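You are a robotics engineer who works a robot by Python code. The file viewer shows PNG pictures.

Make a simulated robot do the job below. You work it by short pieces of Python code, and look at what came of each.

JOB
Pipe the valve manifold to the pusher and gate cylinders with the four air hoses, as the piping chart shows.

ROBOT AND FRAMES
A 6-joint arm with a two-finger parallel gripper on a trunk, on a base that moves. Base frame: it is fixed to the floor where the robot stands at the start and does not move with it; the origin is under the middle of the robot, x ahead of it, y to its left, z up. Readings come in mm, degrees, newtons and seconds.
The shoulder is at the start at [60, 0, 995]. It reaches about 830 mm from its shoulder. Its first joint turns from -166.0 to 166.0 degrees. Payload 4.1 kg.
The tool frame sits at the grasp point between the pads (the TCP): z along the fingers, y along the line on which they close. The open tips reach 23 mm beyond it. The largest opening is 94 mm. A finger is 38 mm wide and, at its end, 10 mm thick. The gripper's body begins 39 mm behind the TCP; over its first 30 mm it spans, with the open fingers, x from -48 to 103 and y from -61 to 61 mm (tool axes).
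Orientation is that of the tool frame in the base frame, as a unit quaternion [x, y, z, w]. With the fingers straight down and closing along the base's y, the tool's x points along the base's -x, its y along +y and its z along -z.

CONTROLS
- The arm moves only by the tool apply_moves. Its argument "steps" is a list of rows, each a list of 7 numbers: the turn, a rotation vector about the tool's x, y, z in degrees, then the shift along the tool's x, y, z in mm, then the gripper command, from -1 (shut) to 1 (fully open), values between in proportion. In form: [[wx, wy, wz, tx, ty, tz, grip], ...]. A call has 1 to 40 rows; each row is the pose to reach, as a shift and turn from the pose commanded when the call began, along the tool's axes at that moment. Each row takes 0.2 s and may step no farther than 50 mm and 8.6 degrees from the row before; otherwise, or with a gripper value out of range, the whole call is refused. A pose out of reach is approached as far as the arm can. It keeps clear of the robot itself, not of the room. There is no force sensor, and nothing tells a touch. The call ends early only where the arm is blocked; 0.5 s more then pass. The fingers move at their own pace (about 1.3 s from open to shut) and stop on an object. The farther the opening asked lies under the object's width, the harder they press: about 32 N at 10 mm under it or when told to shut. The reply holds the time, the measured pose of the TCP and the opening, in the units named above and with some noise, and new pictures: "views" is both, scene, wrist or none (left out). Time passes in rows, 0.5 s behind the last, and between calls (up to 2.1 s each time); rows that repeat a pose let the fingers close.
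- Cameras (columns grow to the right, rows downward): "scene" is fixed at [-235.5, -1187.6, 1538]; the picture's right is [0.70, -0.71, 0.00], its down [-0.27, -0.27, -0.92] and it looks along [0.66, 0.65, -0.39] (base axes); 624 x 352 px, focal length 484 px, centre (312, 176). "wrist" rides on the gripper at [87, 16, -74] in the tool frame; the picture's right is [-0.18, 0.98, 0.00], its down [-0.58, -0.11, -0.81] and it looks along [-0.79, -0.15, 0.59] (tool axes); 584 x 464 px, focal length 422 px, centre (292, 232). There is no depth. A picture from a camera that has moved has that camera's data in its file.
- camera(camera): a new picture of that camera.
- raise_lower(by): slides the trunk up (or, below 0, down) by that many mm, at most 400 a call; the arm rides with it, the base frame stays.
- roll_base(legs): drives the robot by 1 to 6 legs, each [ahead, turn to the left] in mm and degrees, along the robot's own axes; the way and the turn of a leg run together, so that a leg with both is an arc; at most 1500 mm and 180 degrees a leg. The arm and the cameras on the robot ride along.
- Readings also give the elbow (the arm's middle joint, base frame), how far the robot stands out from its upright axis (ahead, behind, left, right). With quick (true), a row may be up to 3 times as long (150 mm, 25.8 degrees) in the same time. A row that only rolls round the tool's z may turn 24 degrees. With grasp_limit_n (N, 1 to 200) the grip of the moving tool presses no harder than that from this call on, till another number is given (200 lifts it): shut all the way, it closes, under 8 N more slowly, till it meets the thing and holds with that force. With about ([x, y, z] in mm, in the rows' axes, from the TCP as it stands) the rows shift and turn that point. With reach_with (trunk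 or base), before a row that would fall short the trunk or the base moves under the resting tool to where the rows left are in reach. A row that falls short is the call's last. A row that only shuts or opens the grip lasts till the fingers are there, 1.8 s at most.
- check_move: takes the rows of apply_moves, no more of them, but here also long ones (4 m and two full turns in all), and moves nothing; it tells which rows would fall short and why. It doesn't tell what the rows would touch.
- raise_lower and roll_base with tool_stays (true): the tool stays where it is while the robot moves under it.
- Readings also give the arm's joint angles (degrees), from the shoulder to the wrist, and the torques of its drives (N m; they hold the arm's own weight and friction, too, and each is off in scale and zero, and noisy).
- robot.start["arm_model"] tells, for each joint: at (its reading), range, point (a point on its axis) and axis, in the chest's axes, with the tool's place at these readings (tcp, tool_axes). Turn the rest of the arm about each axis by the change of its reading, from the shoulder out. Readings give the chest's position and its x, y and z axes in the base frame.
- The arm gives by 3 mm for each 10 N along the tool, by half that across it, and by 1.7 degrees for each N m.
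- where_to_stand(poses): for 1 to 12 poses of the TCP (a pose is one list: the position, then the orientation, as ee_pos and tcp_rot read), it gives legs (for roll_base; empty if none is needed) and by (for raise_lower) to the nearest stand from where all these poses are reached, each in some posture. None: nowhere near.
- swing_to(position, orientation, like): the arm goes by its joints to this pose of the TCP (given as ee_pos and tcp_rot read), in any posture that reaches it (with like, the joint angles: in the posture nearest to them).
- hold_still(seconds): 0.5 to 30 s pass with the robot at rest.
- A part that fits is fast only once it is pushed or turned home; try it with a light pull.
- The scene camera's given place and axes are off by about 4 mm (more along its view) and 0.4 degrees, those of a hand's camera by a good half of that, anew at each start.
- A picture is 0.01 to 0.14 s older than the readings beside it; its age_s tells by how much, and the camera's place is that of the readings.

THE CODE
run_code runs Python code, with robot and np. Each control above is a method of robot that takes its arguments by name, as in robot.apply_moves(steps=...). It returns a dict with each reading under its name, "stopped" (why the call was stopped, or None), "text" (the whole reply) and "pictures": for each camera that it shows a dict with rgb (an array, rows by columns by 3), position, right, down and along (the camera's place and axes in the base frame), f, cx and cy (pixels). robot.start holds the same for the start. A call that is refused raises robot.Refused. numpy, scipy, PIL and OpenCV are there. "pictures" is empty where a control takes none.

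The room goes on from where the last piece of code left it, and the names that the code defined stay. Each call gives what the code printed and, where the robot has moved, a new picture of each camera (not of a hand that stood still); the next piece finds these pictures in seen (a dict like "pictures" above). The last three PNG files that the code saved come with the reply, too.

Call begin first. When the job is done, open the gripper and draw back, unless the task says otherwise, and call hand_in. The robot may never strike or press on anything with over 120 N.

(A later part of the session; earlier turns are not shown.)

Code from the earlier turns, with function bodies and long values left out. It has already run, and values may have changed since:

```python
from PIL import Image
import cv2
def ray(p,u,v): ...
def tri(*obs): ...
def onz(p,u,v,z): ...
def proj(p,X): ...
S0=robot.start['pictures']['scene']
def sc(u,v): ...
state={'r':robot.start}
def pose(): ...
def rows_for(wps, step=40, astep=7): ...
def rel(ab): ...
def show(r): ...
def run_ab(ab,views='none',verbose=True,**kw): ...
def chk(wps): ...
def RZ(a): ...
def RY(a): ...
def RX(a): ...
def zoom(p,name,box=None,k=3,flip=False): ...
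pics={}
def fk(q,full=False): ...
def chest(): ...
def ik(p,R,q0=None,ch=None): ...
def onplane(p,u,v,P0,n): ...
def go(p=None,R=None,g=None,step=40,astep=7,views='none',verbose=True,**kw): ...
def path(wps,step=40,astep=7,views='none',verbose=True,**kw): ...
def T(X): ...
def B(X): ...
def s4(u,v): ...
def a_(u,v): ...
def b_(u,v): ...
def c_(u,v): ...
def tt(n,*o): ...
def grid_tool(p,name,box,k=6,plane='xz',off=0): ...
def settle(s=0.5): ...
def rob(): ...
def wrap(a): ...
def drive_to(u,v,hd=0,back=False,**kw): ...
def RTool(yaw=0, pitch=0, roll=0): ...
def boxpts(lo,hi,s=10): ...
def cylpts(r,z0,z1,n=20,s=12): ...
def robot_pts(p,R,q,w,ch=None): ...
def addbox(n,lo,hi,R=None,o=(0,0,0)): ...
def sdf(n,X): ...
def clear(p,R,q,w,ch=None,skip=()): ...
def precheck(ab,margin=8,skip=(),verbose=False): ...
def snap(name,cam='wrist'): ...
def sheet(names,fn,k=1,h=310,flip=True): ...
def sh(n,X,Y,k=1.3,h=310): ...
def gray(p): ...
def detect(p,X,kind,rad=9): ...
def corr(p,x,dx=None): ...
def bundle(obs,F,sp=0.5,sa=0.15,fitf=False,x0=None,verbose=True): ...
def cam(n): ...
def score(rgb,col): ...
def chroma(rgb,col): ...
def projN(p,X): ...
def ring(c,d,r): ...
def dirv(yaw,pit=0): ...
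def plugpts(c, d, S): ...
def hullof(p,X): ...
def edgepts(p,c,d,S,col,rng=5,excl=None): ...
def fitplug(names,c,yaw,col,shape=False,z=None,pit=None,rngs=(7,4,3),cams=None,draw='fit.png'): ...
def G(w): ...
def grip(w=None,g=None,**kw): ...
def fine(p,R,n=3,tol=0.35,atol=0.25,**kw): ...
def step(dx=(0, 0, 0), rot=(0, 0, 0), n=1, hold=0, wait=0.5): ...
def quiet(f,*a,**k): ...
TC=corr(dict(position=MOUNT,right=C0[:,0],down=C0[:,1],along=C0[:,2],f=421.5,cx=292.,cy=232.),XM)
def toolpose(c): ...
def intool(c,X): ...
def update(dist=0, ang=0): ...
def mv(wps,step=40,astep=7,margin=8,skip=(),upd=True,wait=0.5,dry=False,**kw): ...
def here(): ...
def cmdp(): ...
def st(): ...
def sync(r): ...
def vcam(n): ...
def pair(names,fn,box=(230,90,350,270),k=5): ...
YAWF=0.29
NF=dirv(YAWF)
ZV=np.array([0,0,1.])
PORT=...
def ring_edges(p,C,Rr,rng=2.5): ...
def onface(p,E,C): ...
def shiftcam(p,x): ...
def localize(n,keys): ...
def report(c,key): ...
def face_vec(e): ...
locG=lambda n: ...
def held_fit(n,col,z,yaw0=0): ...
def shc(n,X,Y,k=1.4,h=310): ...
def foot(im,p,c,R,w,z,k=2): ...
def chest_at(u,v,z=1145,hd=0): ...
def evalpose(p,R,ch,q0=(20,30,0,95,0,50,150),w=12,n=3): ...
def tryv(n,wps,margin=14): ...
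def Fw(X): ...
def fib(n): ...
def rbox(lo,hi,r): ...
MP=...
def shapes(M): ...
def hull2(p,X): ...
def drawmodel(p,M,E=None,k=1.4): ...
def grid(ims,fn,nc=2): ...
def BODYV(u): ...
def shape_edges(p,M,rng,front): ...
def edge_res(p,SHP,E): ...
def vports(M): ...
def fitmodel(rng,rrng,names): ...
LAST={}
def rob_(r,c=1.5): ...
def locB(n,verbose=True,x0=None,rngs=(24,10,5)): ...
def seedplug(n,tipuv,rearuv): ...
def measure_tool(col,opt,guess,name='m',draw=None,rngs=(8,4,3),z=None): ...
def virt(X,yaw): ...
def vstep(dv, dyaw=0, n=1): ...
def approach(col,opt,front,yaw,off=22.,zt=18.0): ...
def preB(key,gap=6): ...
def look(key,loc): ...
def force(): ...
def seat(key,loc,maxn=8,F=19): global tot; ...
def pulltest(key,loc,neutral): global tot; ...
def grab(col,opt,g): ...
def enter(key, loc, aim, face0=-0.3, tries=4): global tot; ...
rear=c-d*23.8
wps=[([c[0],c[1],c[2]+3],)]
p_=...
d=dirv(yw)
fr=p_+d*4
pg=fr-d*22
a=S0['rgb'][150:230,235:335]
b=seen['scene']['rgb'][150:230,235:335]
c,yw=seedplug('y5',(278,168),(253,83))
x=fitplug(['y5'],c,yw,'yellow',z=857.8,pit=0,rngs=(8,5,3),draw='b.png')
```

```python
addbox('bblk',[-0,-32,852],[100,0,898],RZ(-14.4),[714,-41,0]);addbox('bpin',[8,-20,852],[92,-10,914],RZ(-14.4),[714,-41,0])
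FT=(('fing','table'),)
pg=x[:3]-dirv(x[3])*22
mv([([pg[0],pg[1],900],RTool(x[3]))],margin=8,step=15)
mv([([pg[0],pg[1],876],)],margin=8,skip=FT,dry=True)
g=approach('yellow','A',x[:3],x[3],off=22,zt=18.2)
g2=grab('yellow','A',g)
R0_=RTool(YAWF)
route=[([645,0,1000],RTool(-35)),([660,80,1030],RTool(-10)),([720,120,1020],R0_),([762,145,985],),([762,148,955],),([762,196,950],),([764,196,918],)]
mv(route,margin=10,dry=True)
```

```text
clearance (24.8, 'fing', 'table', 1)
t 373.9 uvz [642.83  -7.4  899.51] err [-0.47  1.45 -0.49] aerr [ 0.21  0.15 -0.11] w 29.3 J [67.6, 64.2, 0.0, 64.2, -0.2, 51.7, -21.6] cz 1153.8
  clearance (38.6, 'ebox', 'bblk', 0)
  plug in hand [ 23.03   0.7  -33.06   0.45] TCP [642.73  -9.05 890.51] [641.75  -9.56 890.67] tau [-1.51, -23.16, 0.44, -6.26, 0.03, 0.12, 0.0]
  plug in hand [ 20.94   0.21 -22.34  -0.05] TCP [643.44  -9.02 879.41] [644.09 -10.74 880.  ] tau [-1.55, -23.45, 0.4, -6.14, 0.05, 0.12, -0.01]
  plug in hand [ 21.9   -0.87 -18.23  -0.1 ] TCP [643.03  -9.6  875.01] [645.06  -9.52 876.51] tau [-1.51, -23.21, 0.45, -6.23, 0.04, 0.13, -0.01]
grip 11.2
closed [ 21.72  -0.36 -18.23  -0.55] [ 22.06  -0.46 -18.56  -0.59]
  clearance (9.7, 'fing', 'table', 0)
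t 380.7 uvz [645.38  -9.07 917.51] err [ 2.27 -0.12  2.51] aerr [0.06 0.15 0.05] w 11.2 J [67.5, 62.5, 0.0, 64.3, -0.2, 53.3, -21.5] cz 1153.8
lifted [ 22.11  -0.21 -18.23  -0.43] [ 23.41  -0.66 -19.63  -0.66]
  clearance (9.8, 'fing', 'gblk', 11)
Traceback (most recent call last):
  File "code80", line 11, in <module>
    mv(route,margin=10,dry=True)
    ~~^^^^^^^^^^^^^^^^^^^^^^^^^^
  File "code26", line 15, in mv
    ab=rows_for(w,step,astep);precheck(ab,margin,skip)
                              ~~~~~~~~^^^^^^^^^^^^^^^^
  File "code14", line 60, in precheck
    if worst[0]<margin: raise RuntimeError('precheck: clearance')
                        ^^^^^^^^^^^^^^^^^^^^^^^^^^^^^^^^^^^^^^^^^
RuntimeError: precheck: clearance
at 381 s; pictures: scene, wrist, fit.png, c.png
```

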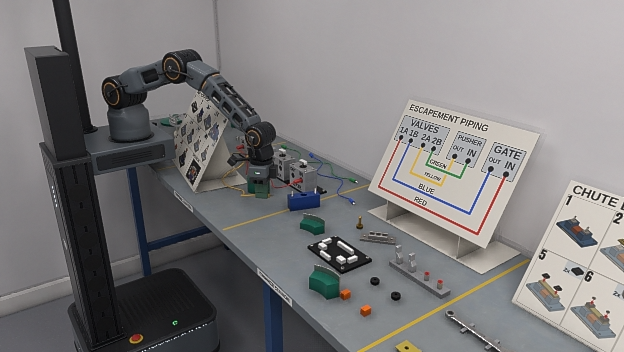

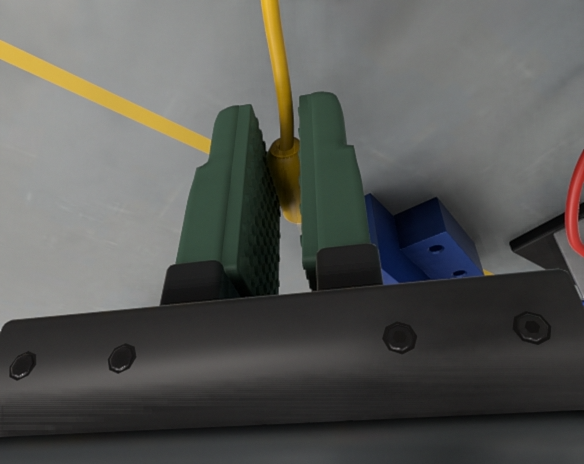

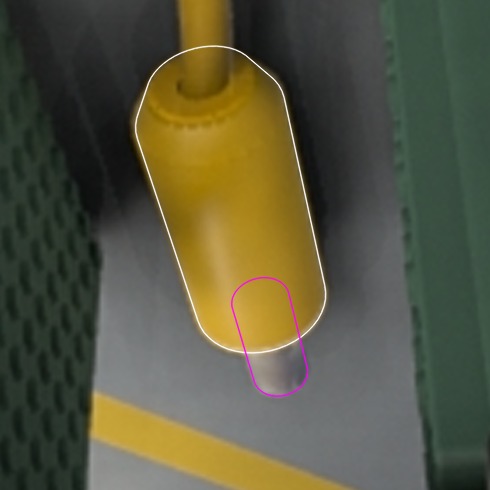

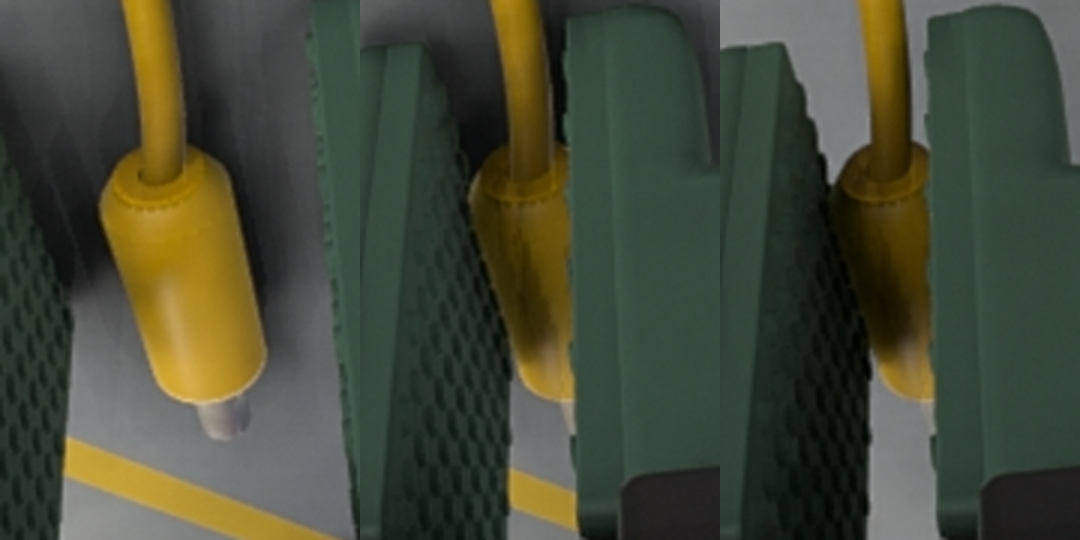

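```python
HELD=dict(front=np.array([-22.2,-0.25,18.5]),dir=np.array([-1.,0,0]))
def preA(key,gap=6): return PORT[key]-NF*(-HELD['front'][0]+12+gap)+ZV*HELD['front'][2]
q=preA('PO')
mv([([645,0,1000],RTool(-35)),([660,80,1030],RTool(-10)),([720,120,1020],R0_),([762,145,990],)],margin=10,step=20,astep=5)
zoom(snap('sc','scene'),'a.png',box=(190,80,340,220),k=6)
mv([([763,152,960],),([763,196,952],),(q,)],margin=10,step=10)
locP=lambda n:localize(n,['PI','PO'])
e=look('PO',locP)
zoom(snap('sc','scene'),'b.png',box=(190,80,340,220),k=6)
```

```text
clearance (23.2, 'cam', 'board', 16)
t 385.0 uvz [762.51 144.9  990.11] err [ 0.51 -0.1   0.11] aerr [-0.12 -0.1   0.22] w 11.2 J [48.5, 42.9, 0.0, 87.5, 0.1, 49.6, -47.6] cz 1153.8
  clearance (13.4, 'ebox', 'knobs', 12)
t 388.5 uvz [763.86 195.68 918.11] err [-0.84 -0.21  0.06] aerr [ 0.03 -0.08  0.16] w 11.2 J [44.3, 46.8, 0.0, 96.1, 0.1, 37.0, -43.5] cz 1153.8
  loc {'PI': 20, 'PO': 17} shift [ 0.15  0.98 -1.01  0.04  0.03  0.05] sd [0.33 0.33 0.35] res 0.036
  tip-port (in,left,up) [-6.62 -0.69 -0.79] front gap 18.62 axis yaw,pitch [-0.06  0.03]
     loc TCP [764.07 195.47 917.24] ee [763.86 195.68 918.11] camraw [763.96 194.36 918.31] tau [-1.51, -19.66, 0.33, -5.1, 0.05, 0.12, -0.01]
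at 389 s; pictures: scene, wrist, a.png, b.png
```

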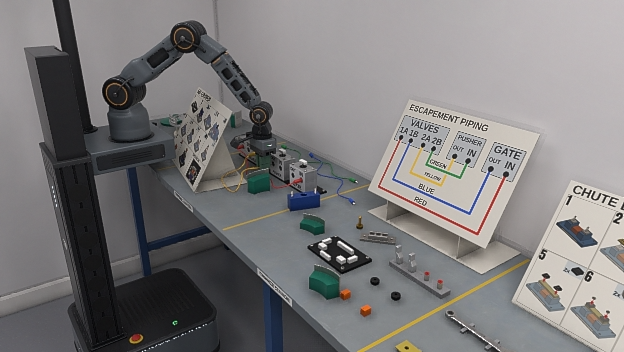

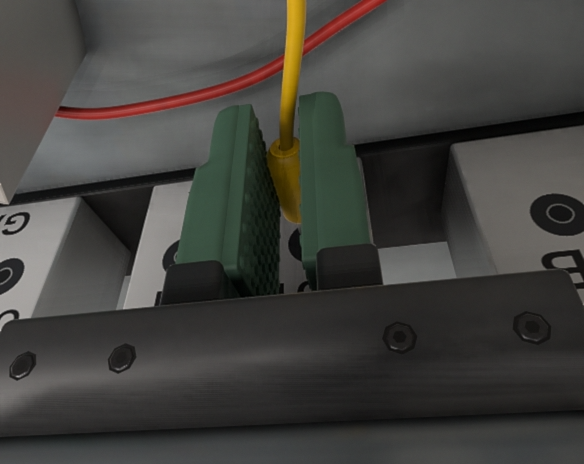

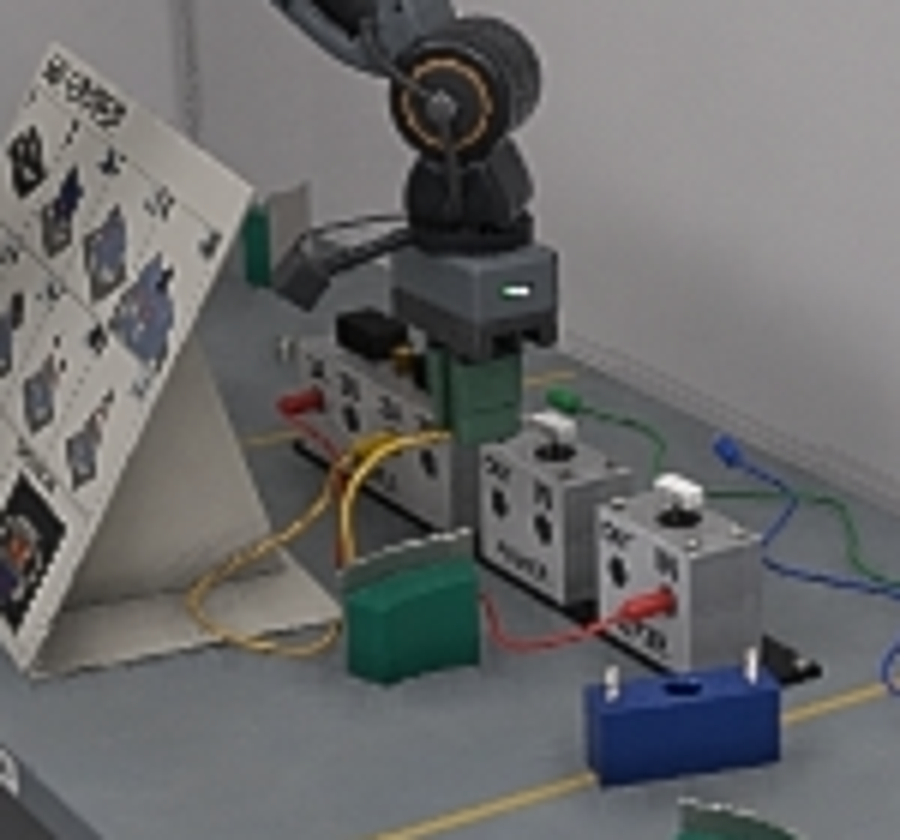

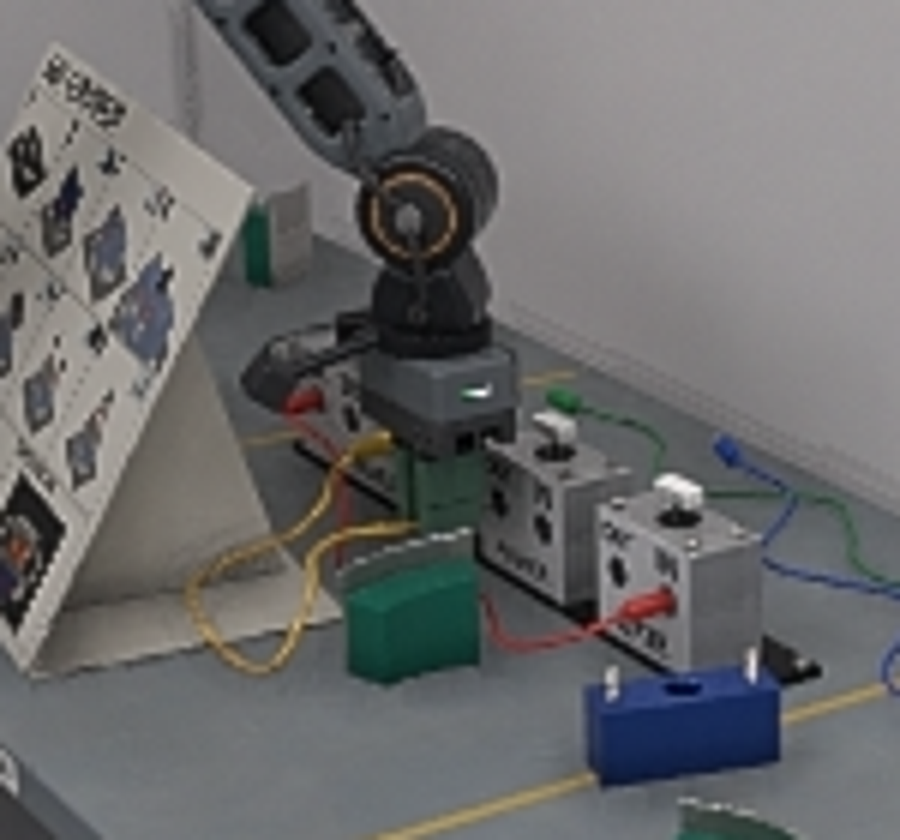

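```python
locP=lambda n:localize(n,['GO','PI','PO','2B'])
ok=enter('PO',locP,(0.15,0.2),face0=-0.8)
if ok: e=seat('PO',locP)
```

```text
start [-6.74 -0.6  -0.56]
  d [2.74 0.75 0.76] tip [-3.71  0.36  0.6 ] F 0.3
  d [ 1.66 -0.11 -0.2 ] tip [-2.24  0.59  0.43] F 0.2
  d [ 3.01 -0.15 -0.08] tip [0.69 0.34 0.59] F 0.2
  d [2.5 0.  0. ] tip [2.39 0.33 0.58] F 3.9
entered; tot 3.2725179380981437
6.272517938098144 tip [5.15 0.3  0.6 ] F 4.8 ee [776.51 196.58 918.91]
9.272517938098144 tip [6.18 0.28 0.61] F 8.2 ee [777.11 196.08 919.41]
12.272517938098144 tip [9.88 0.25 0.64] F 8.9 ee [781.1  197.02 919.81]
15.272517938098144 tip [11.39  0.28  0.65] F 10.8 ee [782.21 194.88 919.61]
18.272517938098144 tip [11.39  0.29  0.64] F 17.1 ee [782.31 194.9  919.81]
20.272517938098144 tip [11.41  0.25  0.6 ] F 22.7 ee [782.4  194.92 919.91]
at 399 s; pictures: scene, wrist
```

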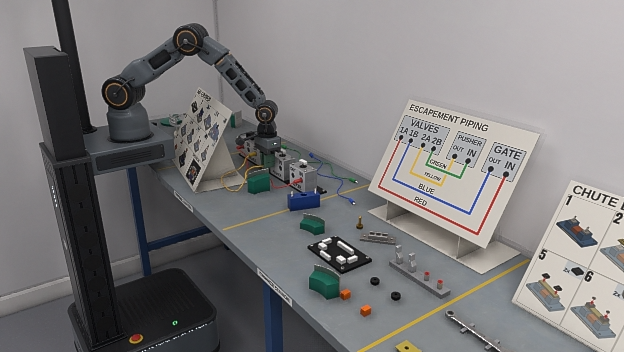

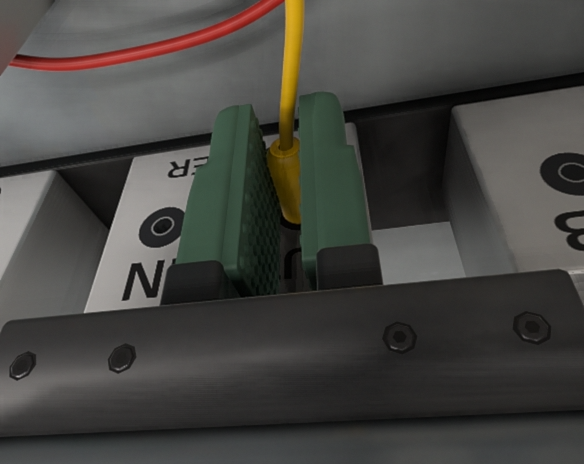

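```python
pulltest('PO',locP,11.4)
grip(w=28);snap('k6')
c=cmdp();mv([([c[0]-3,c[1],c[2]+30],),([c[0]-4,c[1],962],),([778,140,975],)],step=10,margin=1.5)
mv([([790,130,1100],),([800,200,1230],RTool(0),1.0)],margin=15);snap('e1')
zoom(pics['k6'],'a.png',box=(100,50,500,300),k=3,flip=True)
zoom(pics['e1'],'b.png',box=(0,0,584,310),k=2.4,flip=True)
```

```text
11.4 tip [11.36  0.29  0.69] tau6 0.04
8.2 tip [11.28  0.31  0.73] tau6 1.35
14.4 tip [11.29  0.33  0.67] tau6 -0.21
11.4 tip [11.3   0.34  0.67] tau6 0.7
grip 28.6
  clearance (3.5, 'fing', 'push', 0)
t 408.2 uvz [776.28 139.09 974.31] err [-1.72 -0.91 -0.69] aerr [ 0.12 -0.19 -0.34] w 28.6 J [47.7, 46.7, 0.0, 83.7, 0.0, 49.4, -47.0] cz 1154.2
  clearance (29.7, 'cam', 'board', 0)
t 410.8 uvz [ 799.98  201.09 1231.91] err [-0.02  1.09  1.91] aerr [ 0.12  0.1  -0.07] w 94.1 J [40.9, 25.8, 0.0, 72.3, -0.2, 81.9, -39.9] cz 1154.2
at 411 s; pictures: scene, wrist, a.png, b.png
```

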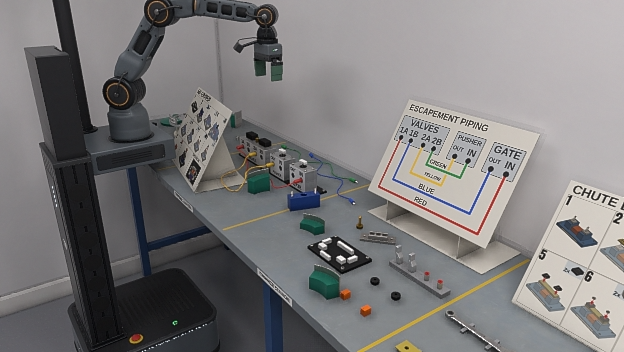

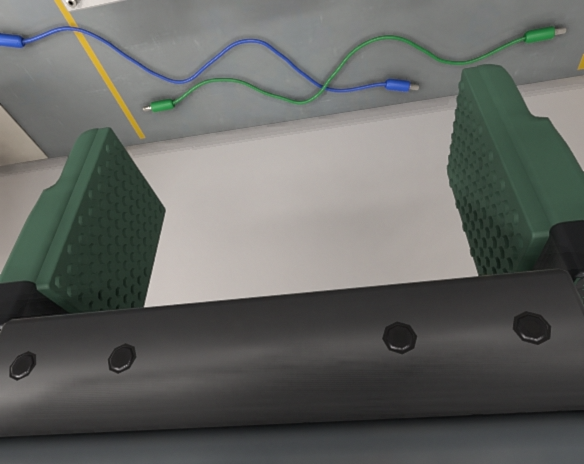

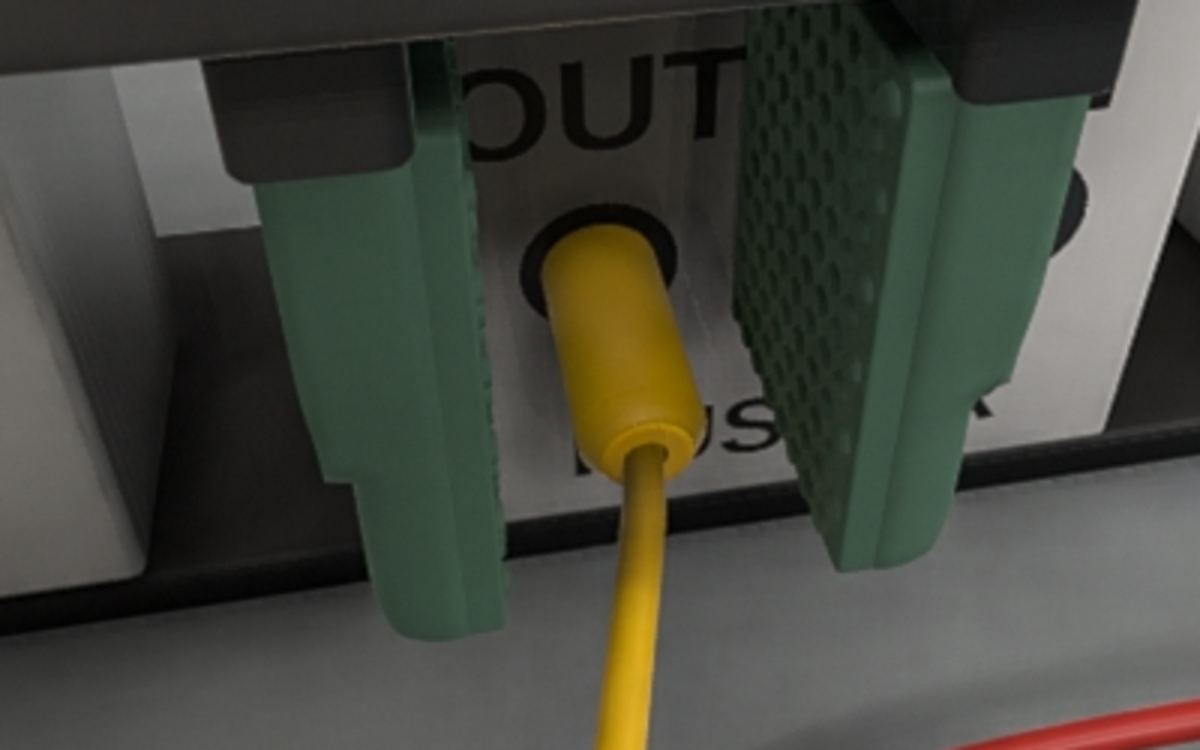

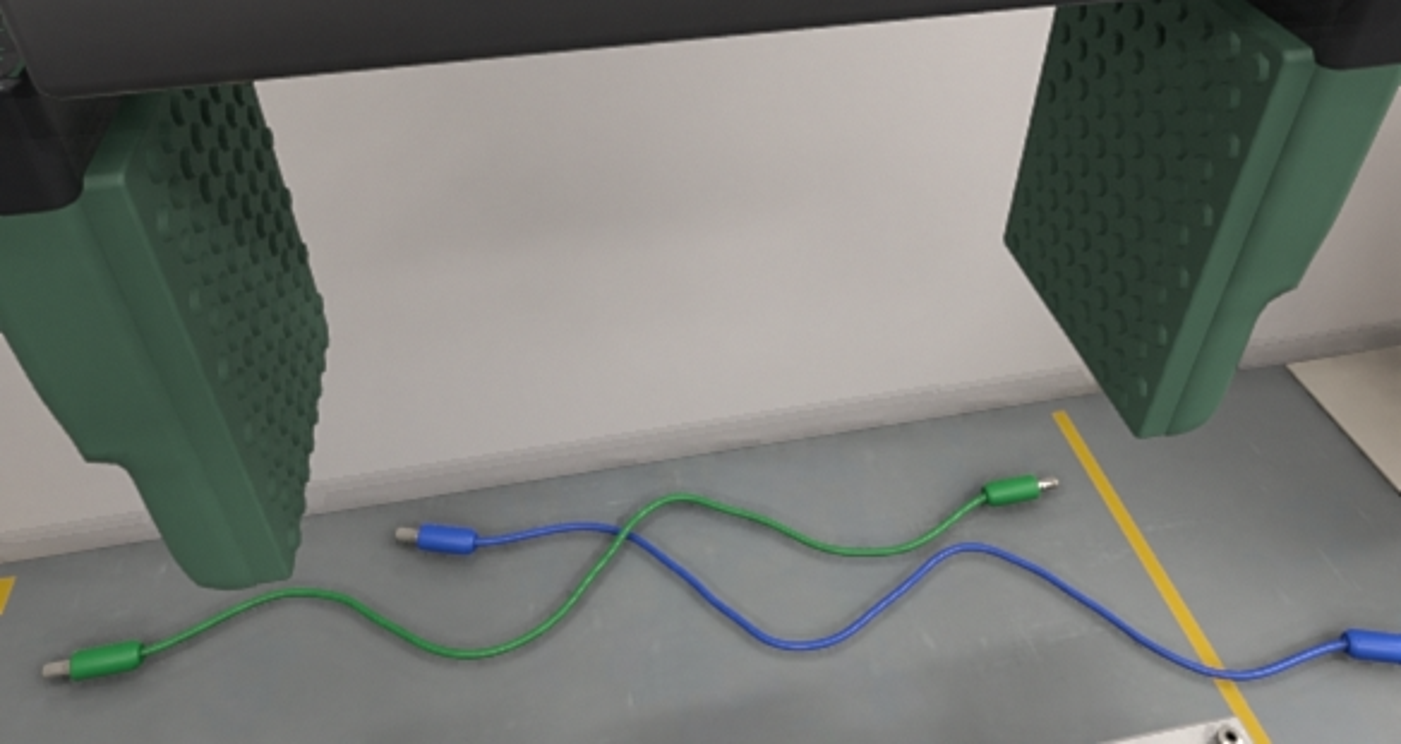

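```python
def z2(n,X,Y,k=2.4,h=310): return (cam(n),584-X/k,h-Y/k)
print('wall',[T(onz(*z2('e1',X,Y),851.6)) for X,Y in [(20,560),(400,501),(800,441),(1280,366)]])
c,yw=seedplug('e1',z2('e1',44,671)[1:],z2('e1',143,654)[1:]);print('green L',c,yw)
print('green R',seedplug('e1',z2('e1',1058,484)[1:],z2('e1',984,494)[1:]),'blue L',seedplug('e1',z2('e1',396,535)[1:],z2('e1',476,542)[1:]))
xg=fitplug(['e1'],c,yw,'green',z=857.8,pit=0,rngs=(4,3),draw=None)
xg=fitplug(['w5','w4'],c,yw,'green',z=857.8,pit=0,rngs=(5,3),draw='a.png')
pg=xg[:3]-dirv(xg[3])*22
for zz in (1000,920,876): print(evalpose([pg[0],pg[1],zz],RTool(xg[3]-180),chest(),q0=(10,60,0,60,0,60,80),w=30,n=5))
```

```text
wall [array([1065.89,  496.44,  851.6 ]), array([1066.38,  311.88,  851.6 ]), array([1065.52,   94.3 ,  851.6 ]), array([1066.54, -205.72,  851.6 ])]
green L [998.57 449.76 858.  ] 90.1787771450201
green R (array([1007.99,  -17.59,  858.  ]), np.float64(-91.90344705940626)) blue L (array([1037.33,  299.26,  858.  ]), np.float64(73.66635470975328))
green front [998.82 449.64 857.8 ] yaw,pitch [90.87 -0.  ] shape [ 6.26 24.45 27.8   4.6 ] n 53 med 0.32
green front [1000.48  451.37  857.8 ] yaw,pitch [91.69  0.  ] shape [ 6.26 24.45 27.8   4.6 ] n 130 med 0.31
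(array([10., 57.,  0., 60.,  0., 64., 79.]), 0.0, [(14.0, 'body', 'wall'), (22.8, 'wrist', 'wall'), (22.9, 'j7', 'wall'), (35.2, 'cam', 'wall'), (35.3, 'fing', 'wall')])
(array([10., 65.,  0., 59.,  0., 56., 79.]), 0.0, [(14.0, 'body', 'wall'), (22.4, 'wrist', 'wall'), (22.9, 'j7', 'wall'), (35.2, 'cam', 'wall'), (35.3, 'fing', 'wall')])
(array([10., 71.,  0., 56.,  0., 54., 79.]), 0.0, [(1.0, 'fing', 'table'), (14.0, 'body', 'wall'), (22.4, 'wrist', 'wall'), (22.9, 'j7', 'wall'), (35.2, 'cam', 'wall')])
at 411 s; pictures: a.png
```

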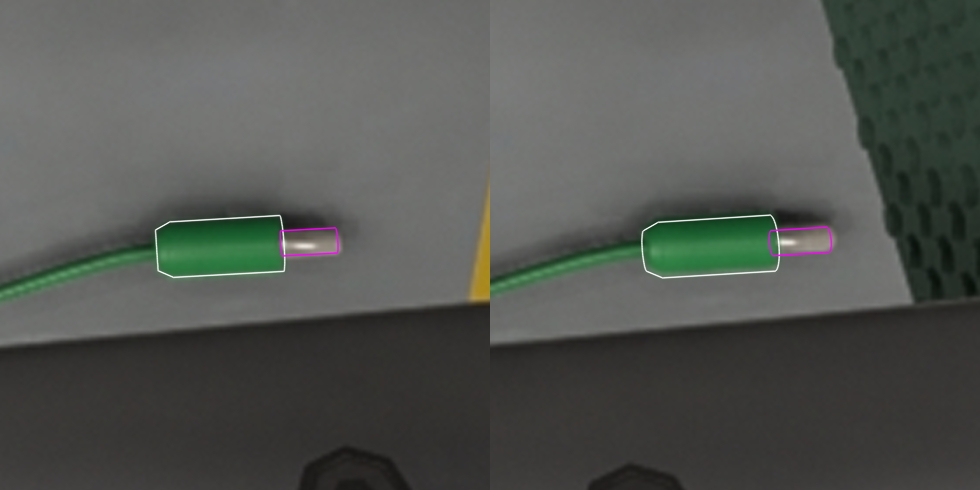

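```python
addbox('wall',[1066,-2000,0],[1200,1200,2500])
print(onz(TC,3,322,-39),onz(TC,572,272,-39))
mv([([850,380,1200],RTool(-50),G(30)),([960,440,1050],RTool(-88))],margin=15)
mv([([990,435,920],)],margin=15,step=25);snap('g1')
x=fitplug(['g1'],xg[:3],xg[3],'green',z=857.8,pit=0,rngs=(8,5,3),draw='a.png');print(state['r']['joint torques'])
```

```text
[ 24.7  -49.03 -39.  ] [ 23.85  48.32 -39.  ]
  clearance (43.1, 'fing', 'wall', 13)
t 414.5 uvz [ 958.94  438.49 1050.41] err [-1.06 -1.51  0.41] aerr [-0.25 -0.06  0.2 ] w 29.9 J [10.3, 43.3, 0.0, 75.2, 0.0, 61.2, 79.0] cz 1154.2
  clearance (23.9, 'body', 'wall', 5)
t 416.6 uvz [991.6  436.65 918.51] err [ 1.6   1.65 -1.49] aerr [-0.13 -0.03 -0.06] w 29.9 J [9.9, 62.6, 0.0, 63.8, 0.0, 53.3, 79.4] cz 1154.2
green front [1001.41  452.64  857.8 ] yaw,pitch [91.06  0.  ] shape [ 6.26 24.45 27.8   4.6 ] n 119 med 0.19
[-1.53, -23.51, 0.36, -6.24, 0.05, 0.07, -0.01]
at 417 s; pictures: scene, wrist, a.png
```

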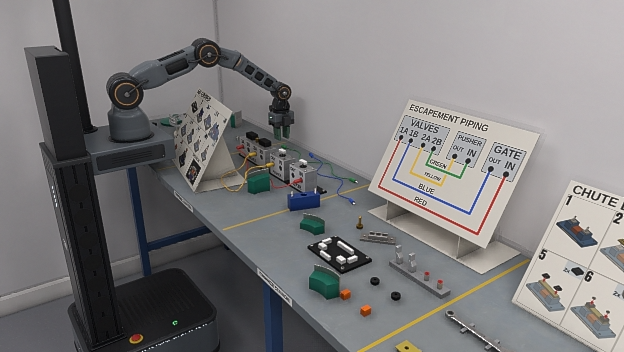

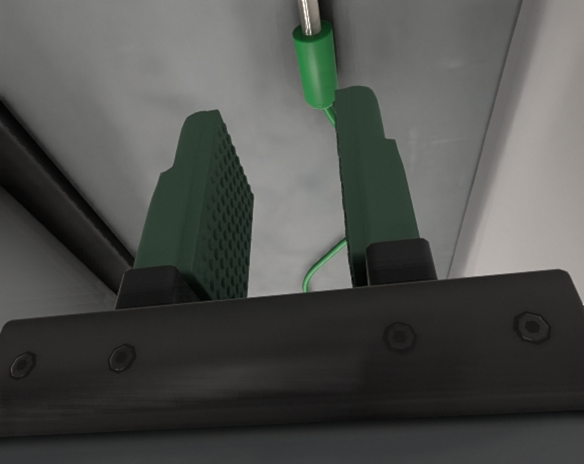

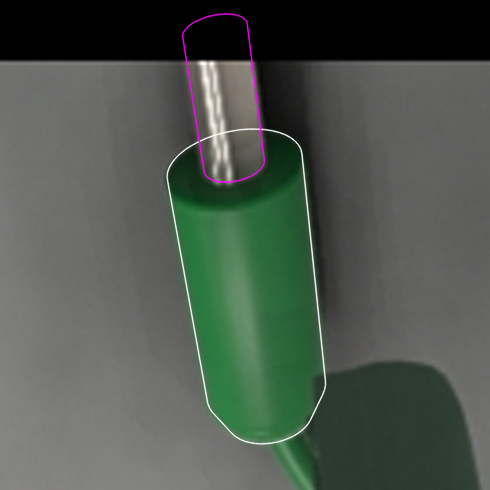

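```python
g=approach('green','B',x[:3],x[3],off=22.3,zt=18.2)
grip(g=-1)
g1=measure_tool('green','B',g,'h0',rngs=(4,3),z=g[2]);print('closed',g1)
c=cmdp();mv([([c[0]-8,c[1],915],)],step=10,margin=8,skip=FT)
g2=measure_tool('green','B',g1,'h1',rngs=(4,3),z=g[2],draw='a.png');print('lifted',g2,measure_tool('green','B',g1,'h1',rngs=(4,3)))
pair(['m','h0','h1'],'c.png',box=(225,30,345,210),k=3)
```

```text
plug in hand [-23.02   0.91 -32.03 179.76] TCP [1000.63  430.68  888.61] [1001.08  430.6   889.44] tau [-1.51, -24.02, 0.44, -6.26, 0.07, 0.08, -0.01]
  plug in hand [-22.22  -0.04 -21.44 180.29] TCP [1002.09  429.94  879.51] [1001.13  430.97  879.03] tau [-1.48, -23.96, 0.41, -6.44, 0.07, 0.06, -0.01]
  plug in hand [-22.36   0.19 -18.18 179.78] TCP [1001.34  430.71  875.41] [1001.91  430.58  876.19] tau [-1.45, -23.81, 0.36, -6.24, 0.08, 0.08, 0.0]
grip 11.5
closed [-22.96  -0.23 -18.18 180.08]
  clearance (14.5, 'body', 'wall', 0)
t 423.7 uvz [994.8  430.33 915.61] err [1.05 0.02 0.61] aerr [-0.06 -0.02 -0.17] w 11.5 J [10.4, 63.7, 0.0, 62.2, 0.0, 53.9, 79.3] cz 1154.2
lifted [-22.49  -0.37 -18.18 181.8 ] [-21.91  -0.48 -19.07 181.04]
at 424 s; pictures: scene, wrist, fit.png, a.png, c.png
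```

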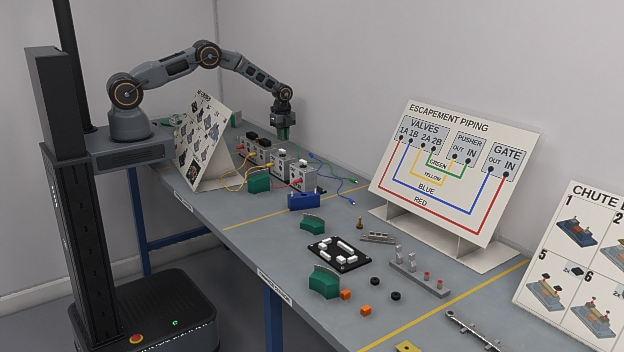

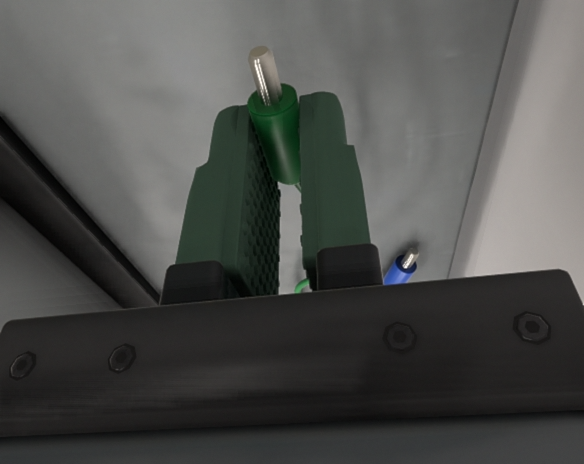

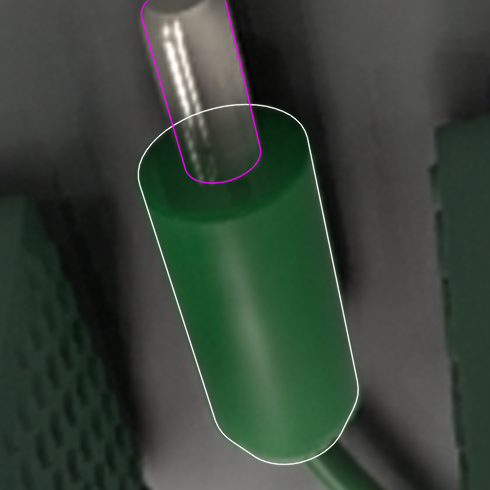

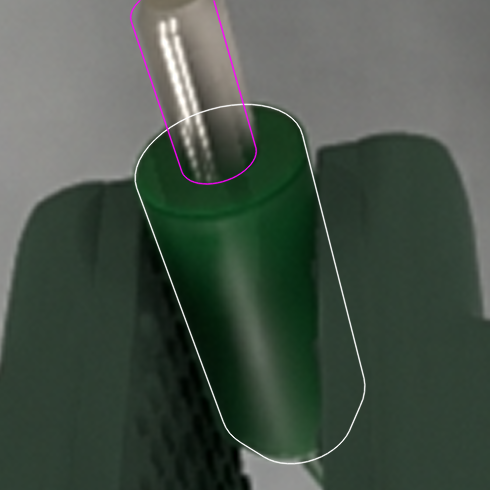

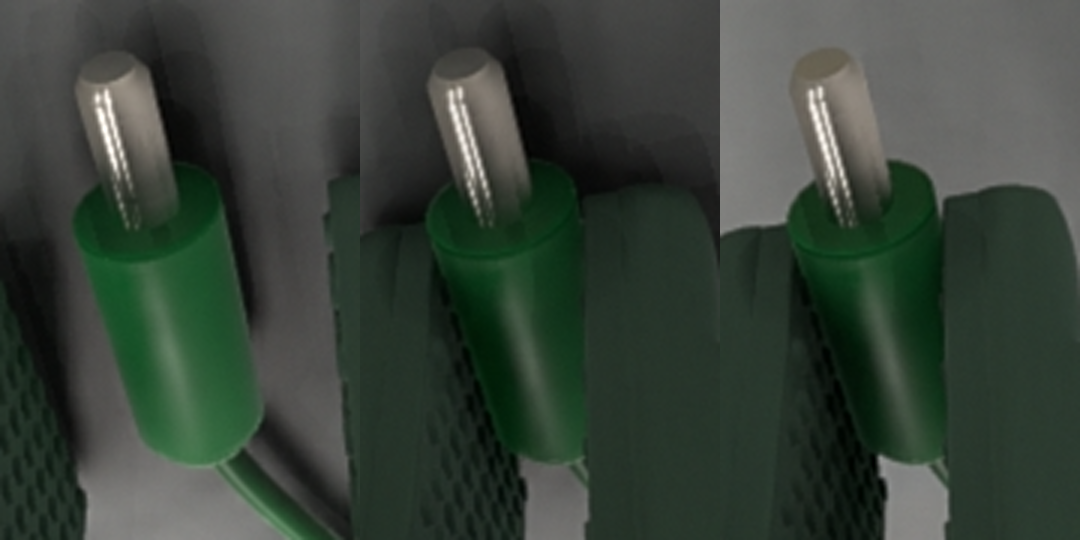

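```python
HELD=dict(front=np.array([21.5,-0.25,19.3]),dir=np.array([1.,0,0]))
mv([([965,410,1040],RTool(-95)),([880,310,1130],RTool(-140)),([790,262,1120],RTool(-175)),([748,255,1060],RTool(-180+YAWF))],step=20,astep=5,margin=12)
zoom(snap('sc','scene'),'a.png',box=(220,80,380,220),k=6)
mv([([750,262,990],)],step=12,margin=12)
zoom(snap('sc','scene'),'b.png',box=(220,80,380,220),k=6)
```

```text
clearance (24.9, 'body', 'wall', 0)
t 430.2 uvz [ 746.5   254.82 1063.11] err [-1.5  -0.18  3.11] aerr [-0.13 -0.22 -0.01] w 11.5 J [40.1, 22.2, 0.0, 107.9, -0.3, 49.9, 140.9] cz 1154.2
  clearance (25.6, 'ebox', 'board', 0)
t 432.5 uvz [750.74 262.72 990.01] err [0.74 0.72 0.01] aerr [-0.07 -0.11 -0.01] w 11.5 J [38.8, 30.4, 0.0, 110.3, -0.3, 39.4, 142.3] cz 1154.2
at 433 s; pictures: scene, wrist, a.png, b.png
```

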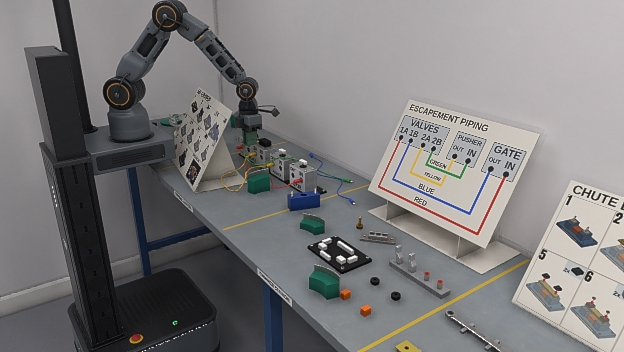

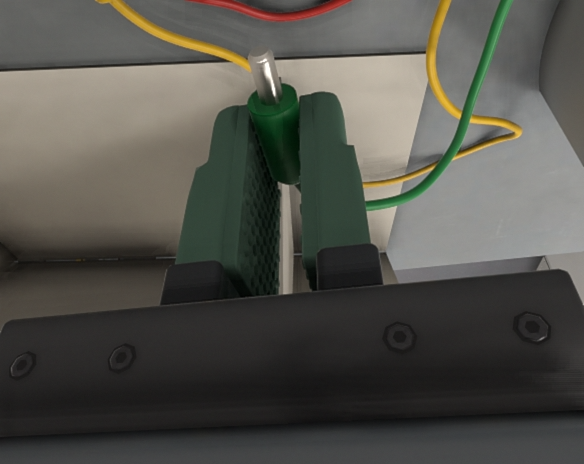

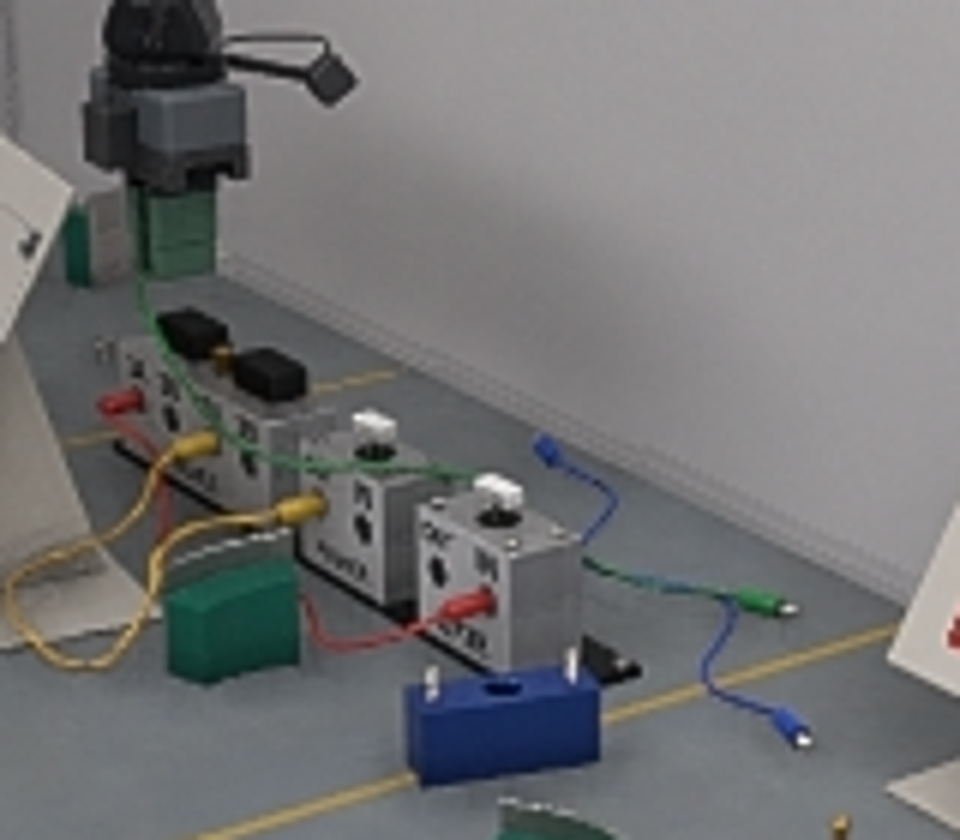

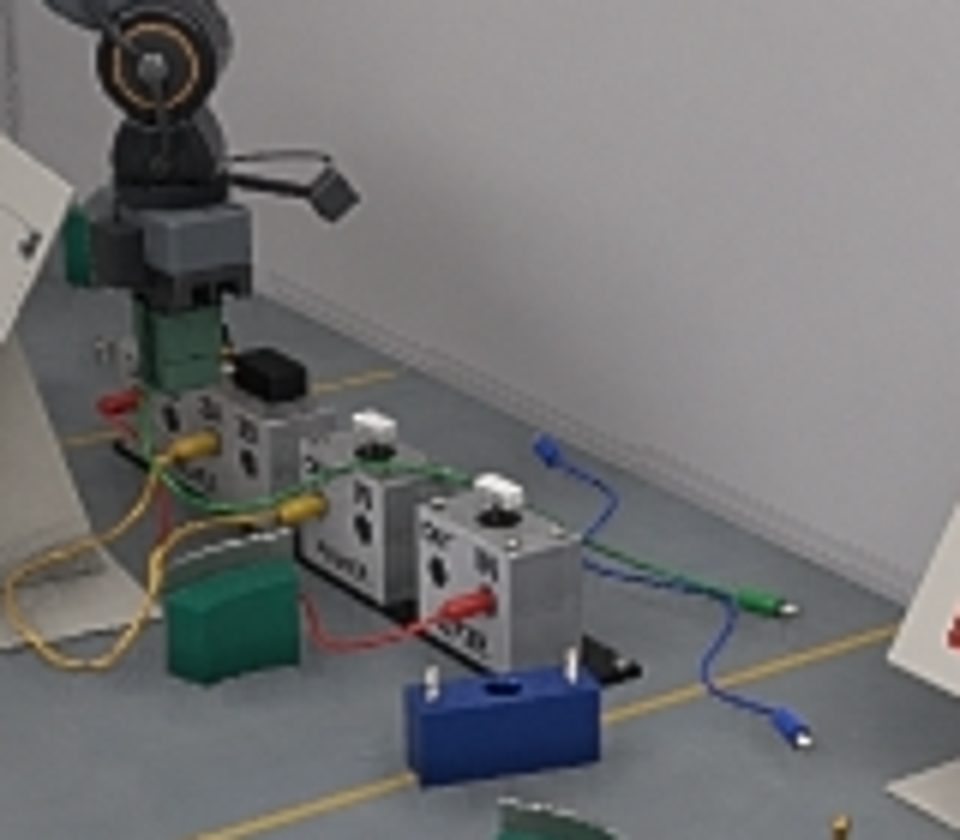

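```python
q=preB('2B')
mv([([q[0],q[1],960],),(q,)],step=10,margin=12)
e=look('2B',locB)
grid([drawmodel(shiftcam(cam('i'),LAST['x']),MP,LAST['E'])],'b.png',1)
zoom(snap('sc','scene'),'a.png',box=(220,80,380,220),k=6)
```

```text
clearance (19.2, 'fing', 'valv', 8)
t 435.2 uvz [767.83 281.51 918.81] err [ 2.93  0.55 -0.28] aerr [-0.05 -0.08 -0.  ] w 11.5 J [35.6, 40.7, 0.0, 108.7, -0.4, 30.7, 145.6] cz 1154.2
  locB {'blk': 44, 'sa': 0, 'sb': 49, 'hx': 0} shift [ 1.41 -0.37  0.9  -0.01 -0.02  0.02] sd [0.31 0.18 0.33] med 0.2
  tip-port (in,left,up) [-2.95 -0.3   0.41] front gap 14.95 axis yaw,pitch [-0.02 -0.24]
     loc TCP [768.03 280.48 919.64] ee [767.83 281.51 918.81] camraw [766.6  280.89 918.78] tau [-1.44, -17.88, 0.46, -4.44, 0.06, 0.08, 0.0]
at 435 s; pictures: scene, wrist, b.png, a.png
```

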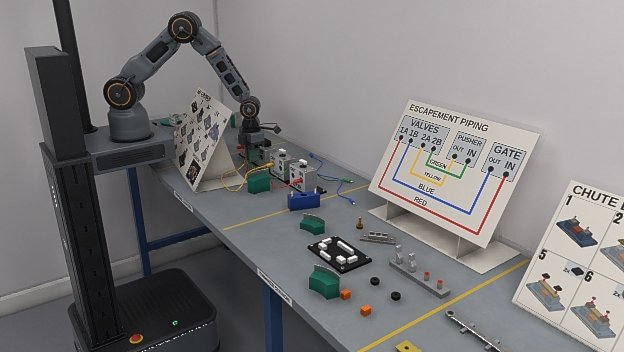

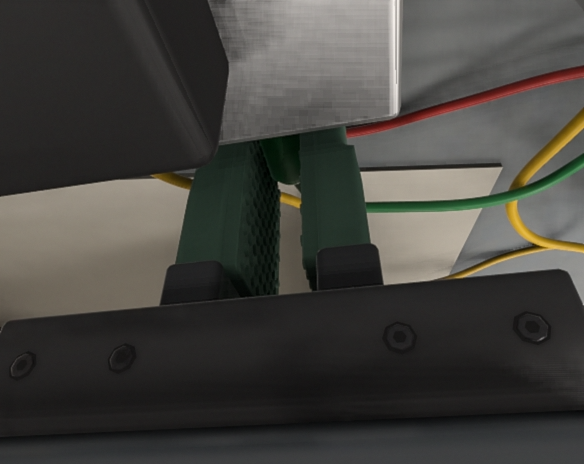

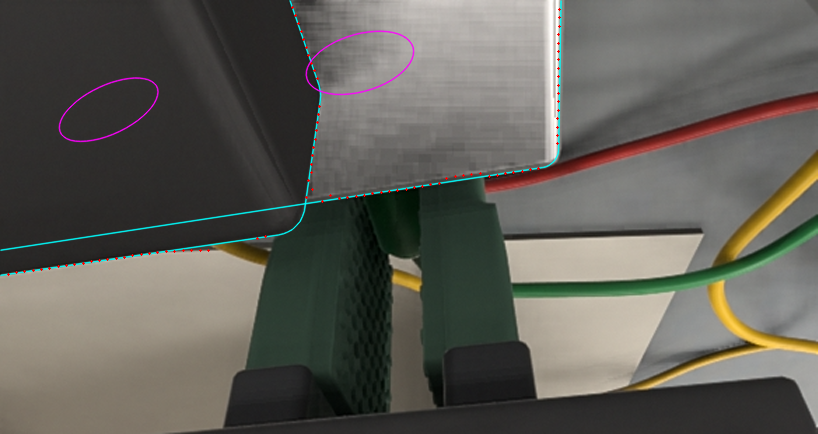

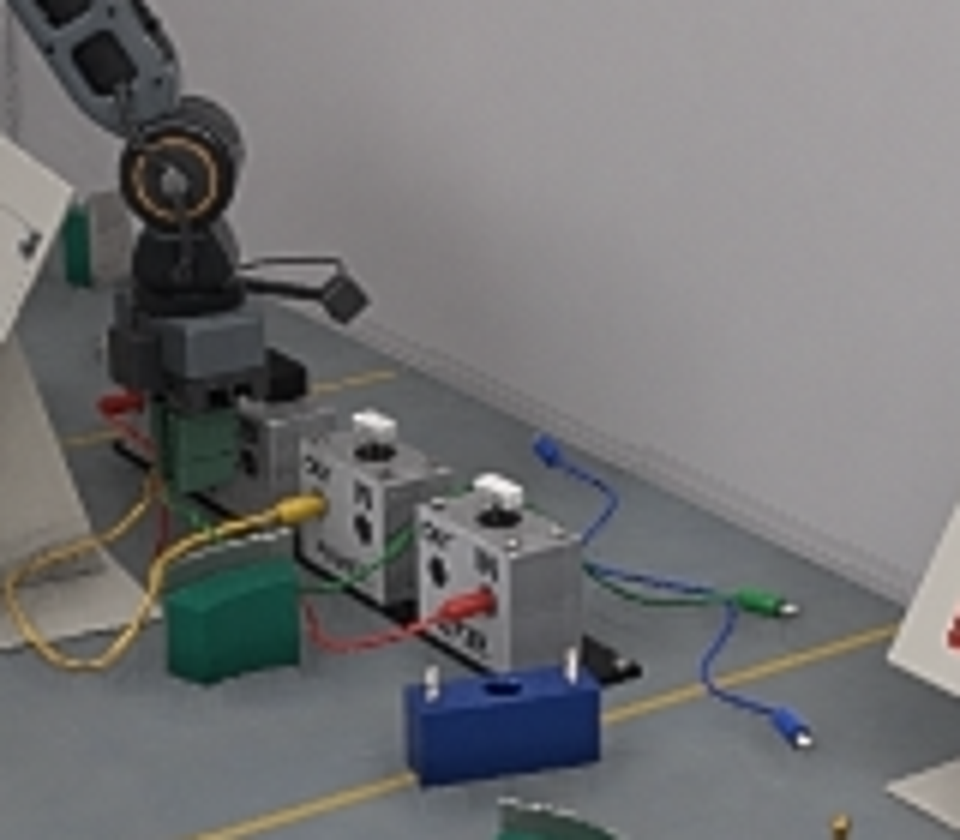

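```python
ok=enter('2B',locB,(0.0,0.1),face0=-0.6)
if ok: e=seat('2B',locB)
```

```text
start [-2.95 -0.3   0.41]
  d [-1.05  0.3  -0.31] tip [-3.52  0.27  0.66] F 0.2
  d [ 1.56 -0.14 -0.28] tip [-2.73 -0.43 -0.67] F 0.2
  d [3.18 0.14 0.26] tip [-0.06 -1.07 -0.33] F 0.1
  d [2.5 0.  0. ] tip [ 1.91 -0.26  0.56] F 1.5
entered; tot 3.085398885799289
6.08539888579929 tip [ 3.79 -0.22  0.7 ] F 3.7 ee [775.88 280.85 919.51]
9.08539888579929 tip [ 6.13 -0.26  0.55] F 4.8 ee [777.35 281.73 919.41]
12.08539888579929 tip [ 7.15 -0.16  0.36] F 7.7 ee [776.77 281.01 919.41]
15.08539888579929 tip [10.35 -0.27  0.5 ] F 8.4 ee [780.8  281.75 919.81]
18.08539888579929 tip [12.29 -0.24  0.32] F 8.6 ee [782.5  281.35 919.21]
21.08539888579929 tip [12.75 -0.28  0.65] F 13.4 ee [782.64 281.18 919.41]
23.08539888579929 tip [12.54 -0.28  0.43] F 20.3 ee [782.73 281.19 919.41]
at 446 s; pictures: scene, wrist
```

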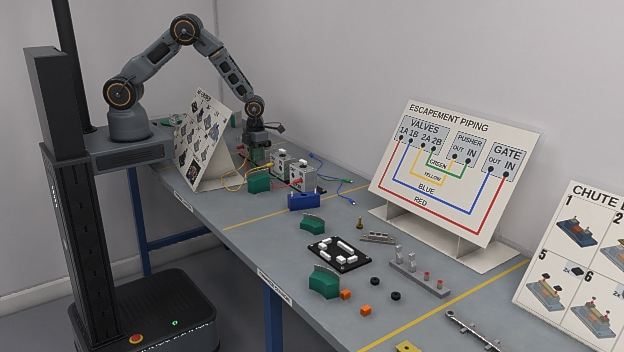

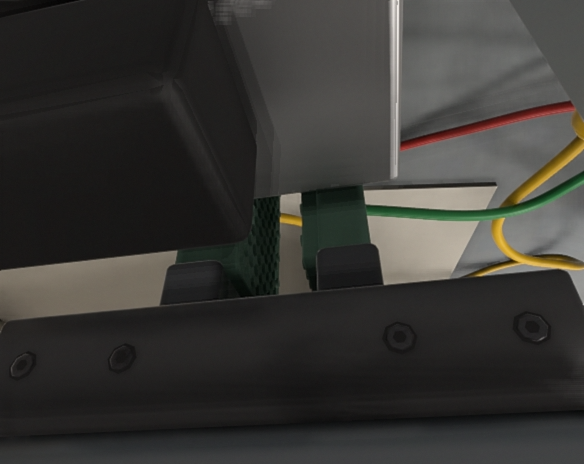

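```python
pulltest('2B',locB,13.0)
grip(w=26)
c=cmdp();mv([([c[0]-3,c[1],c[2]+28],),([c[0]-3,c[1],1000],)],step=10,margin=1)
mv([([800,281,1170],RTool(-150),1.0),([850,260,1200],RTool(-70,-12))],margin=15);snap('e2')
zoom(pics['e2'],'a.png',box=(0,0,584,310),k=2.4)
```

```text
13.0 tip [12.63 -0.23  0.57] tau6 0.59
9.8 tip [12.69 -0.26  0.75] tau6 1.34
16.0 tip [12.27 -0.23  0.27] tau6 -0.67
13.0 tip [12.31 -0.28  0.42] tau6 0.17
grip 26.5
  clearance (3.3, 'fing', 'valv', 0)
t 455.4 uvz [ 778.37  281.71 1000.11] err [-0.54  0.19  0.11] aerr [-0.01  0.17 -0.12] w 26.5 J [34.9, 30.8, 0.0, 107.7, -0.1, 41.5, 146.0] cz 1154.6
  clearance (55.4, 'ebox', 'board', 0)
t 459.7 uvz [ 850.19  260.43 1199.81] err [ 0.19  0.43 -0.19] aerr [-0.15  0.28  0.12] w 94.1 J [34.9, 34.1, 0.0, 65.5, 7.4, 90.3, 35.8] cz 1154.6
at 460 s; pictures: scene, wrist, a.png
```

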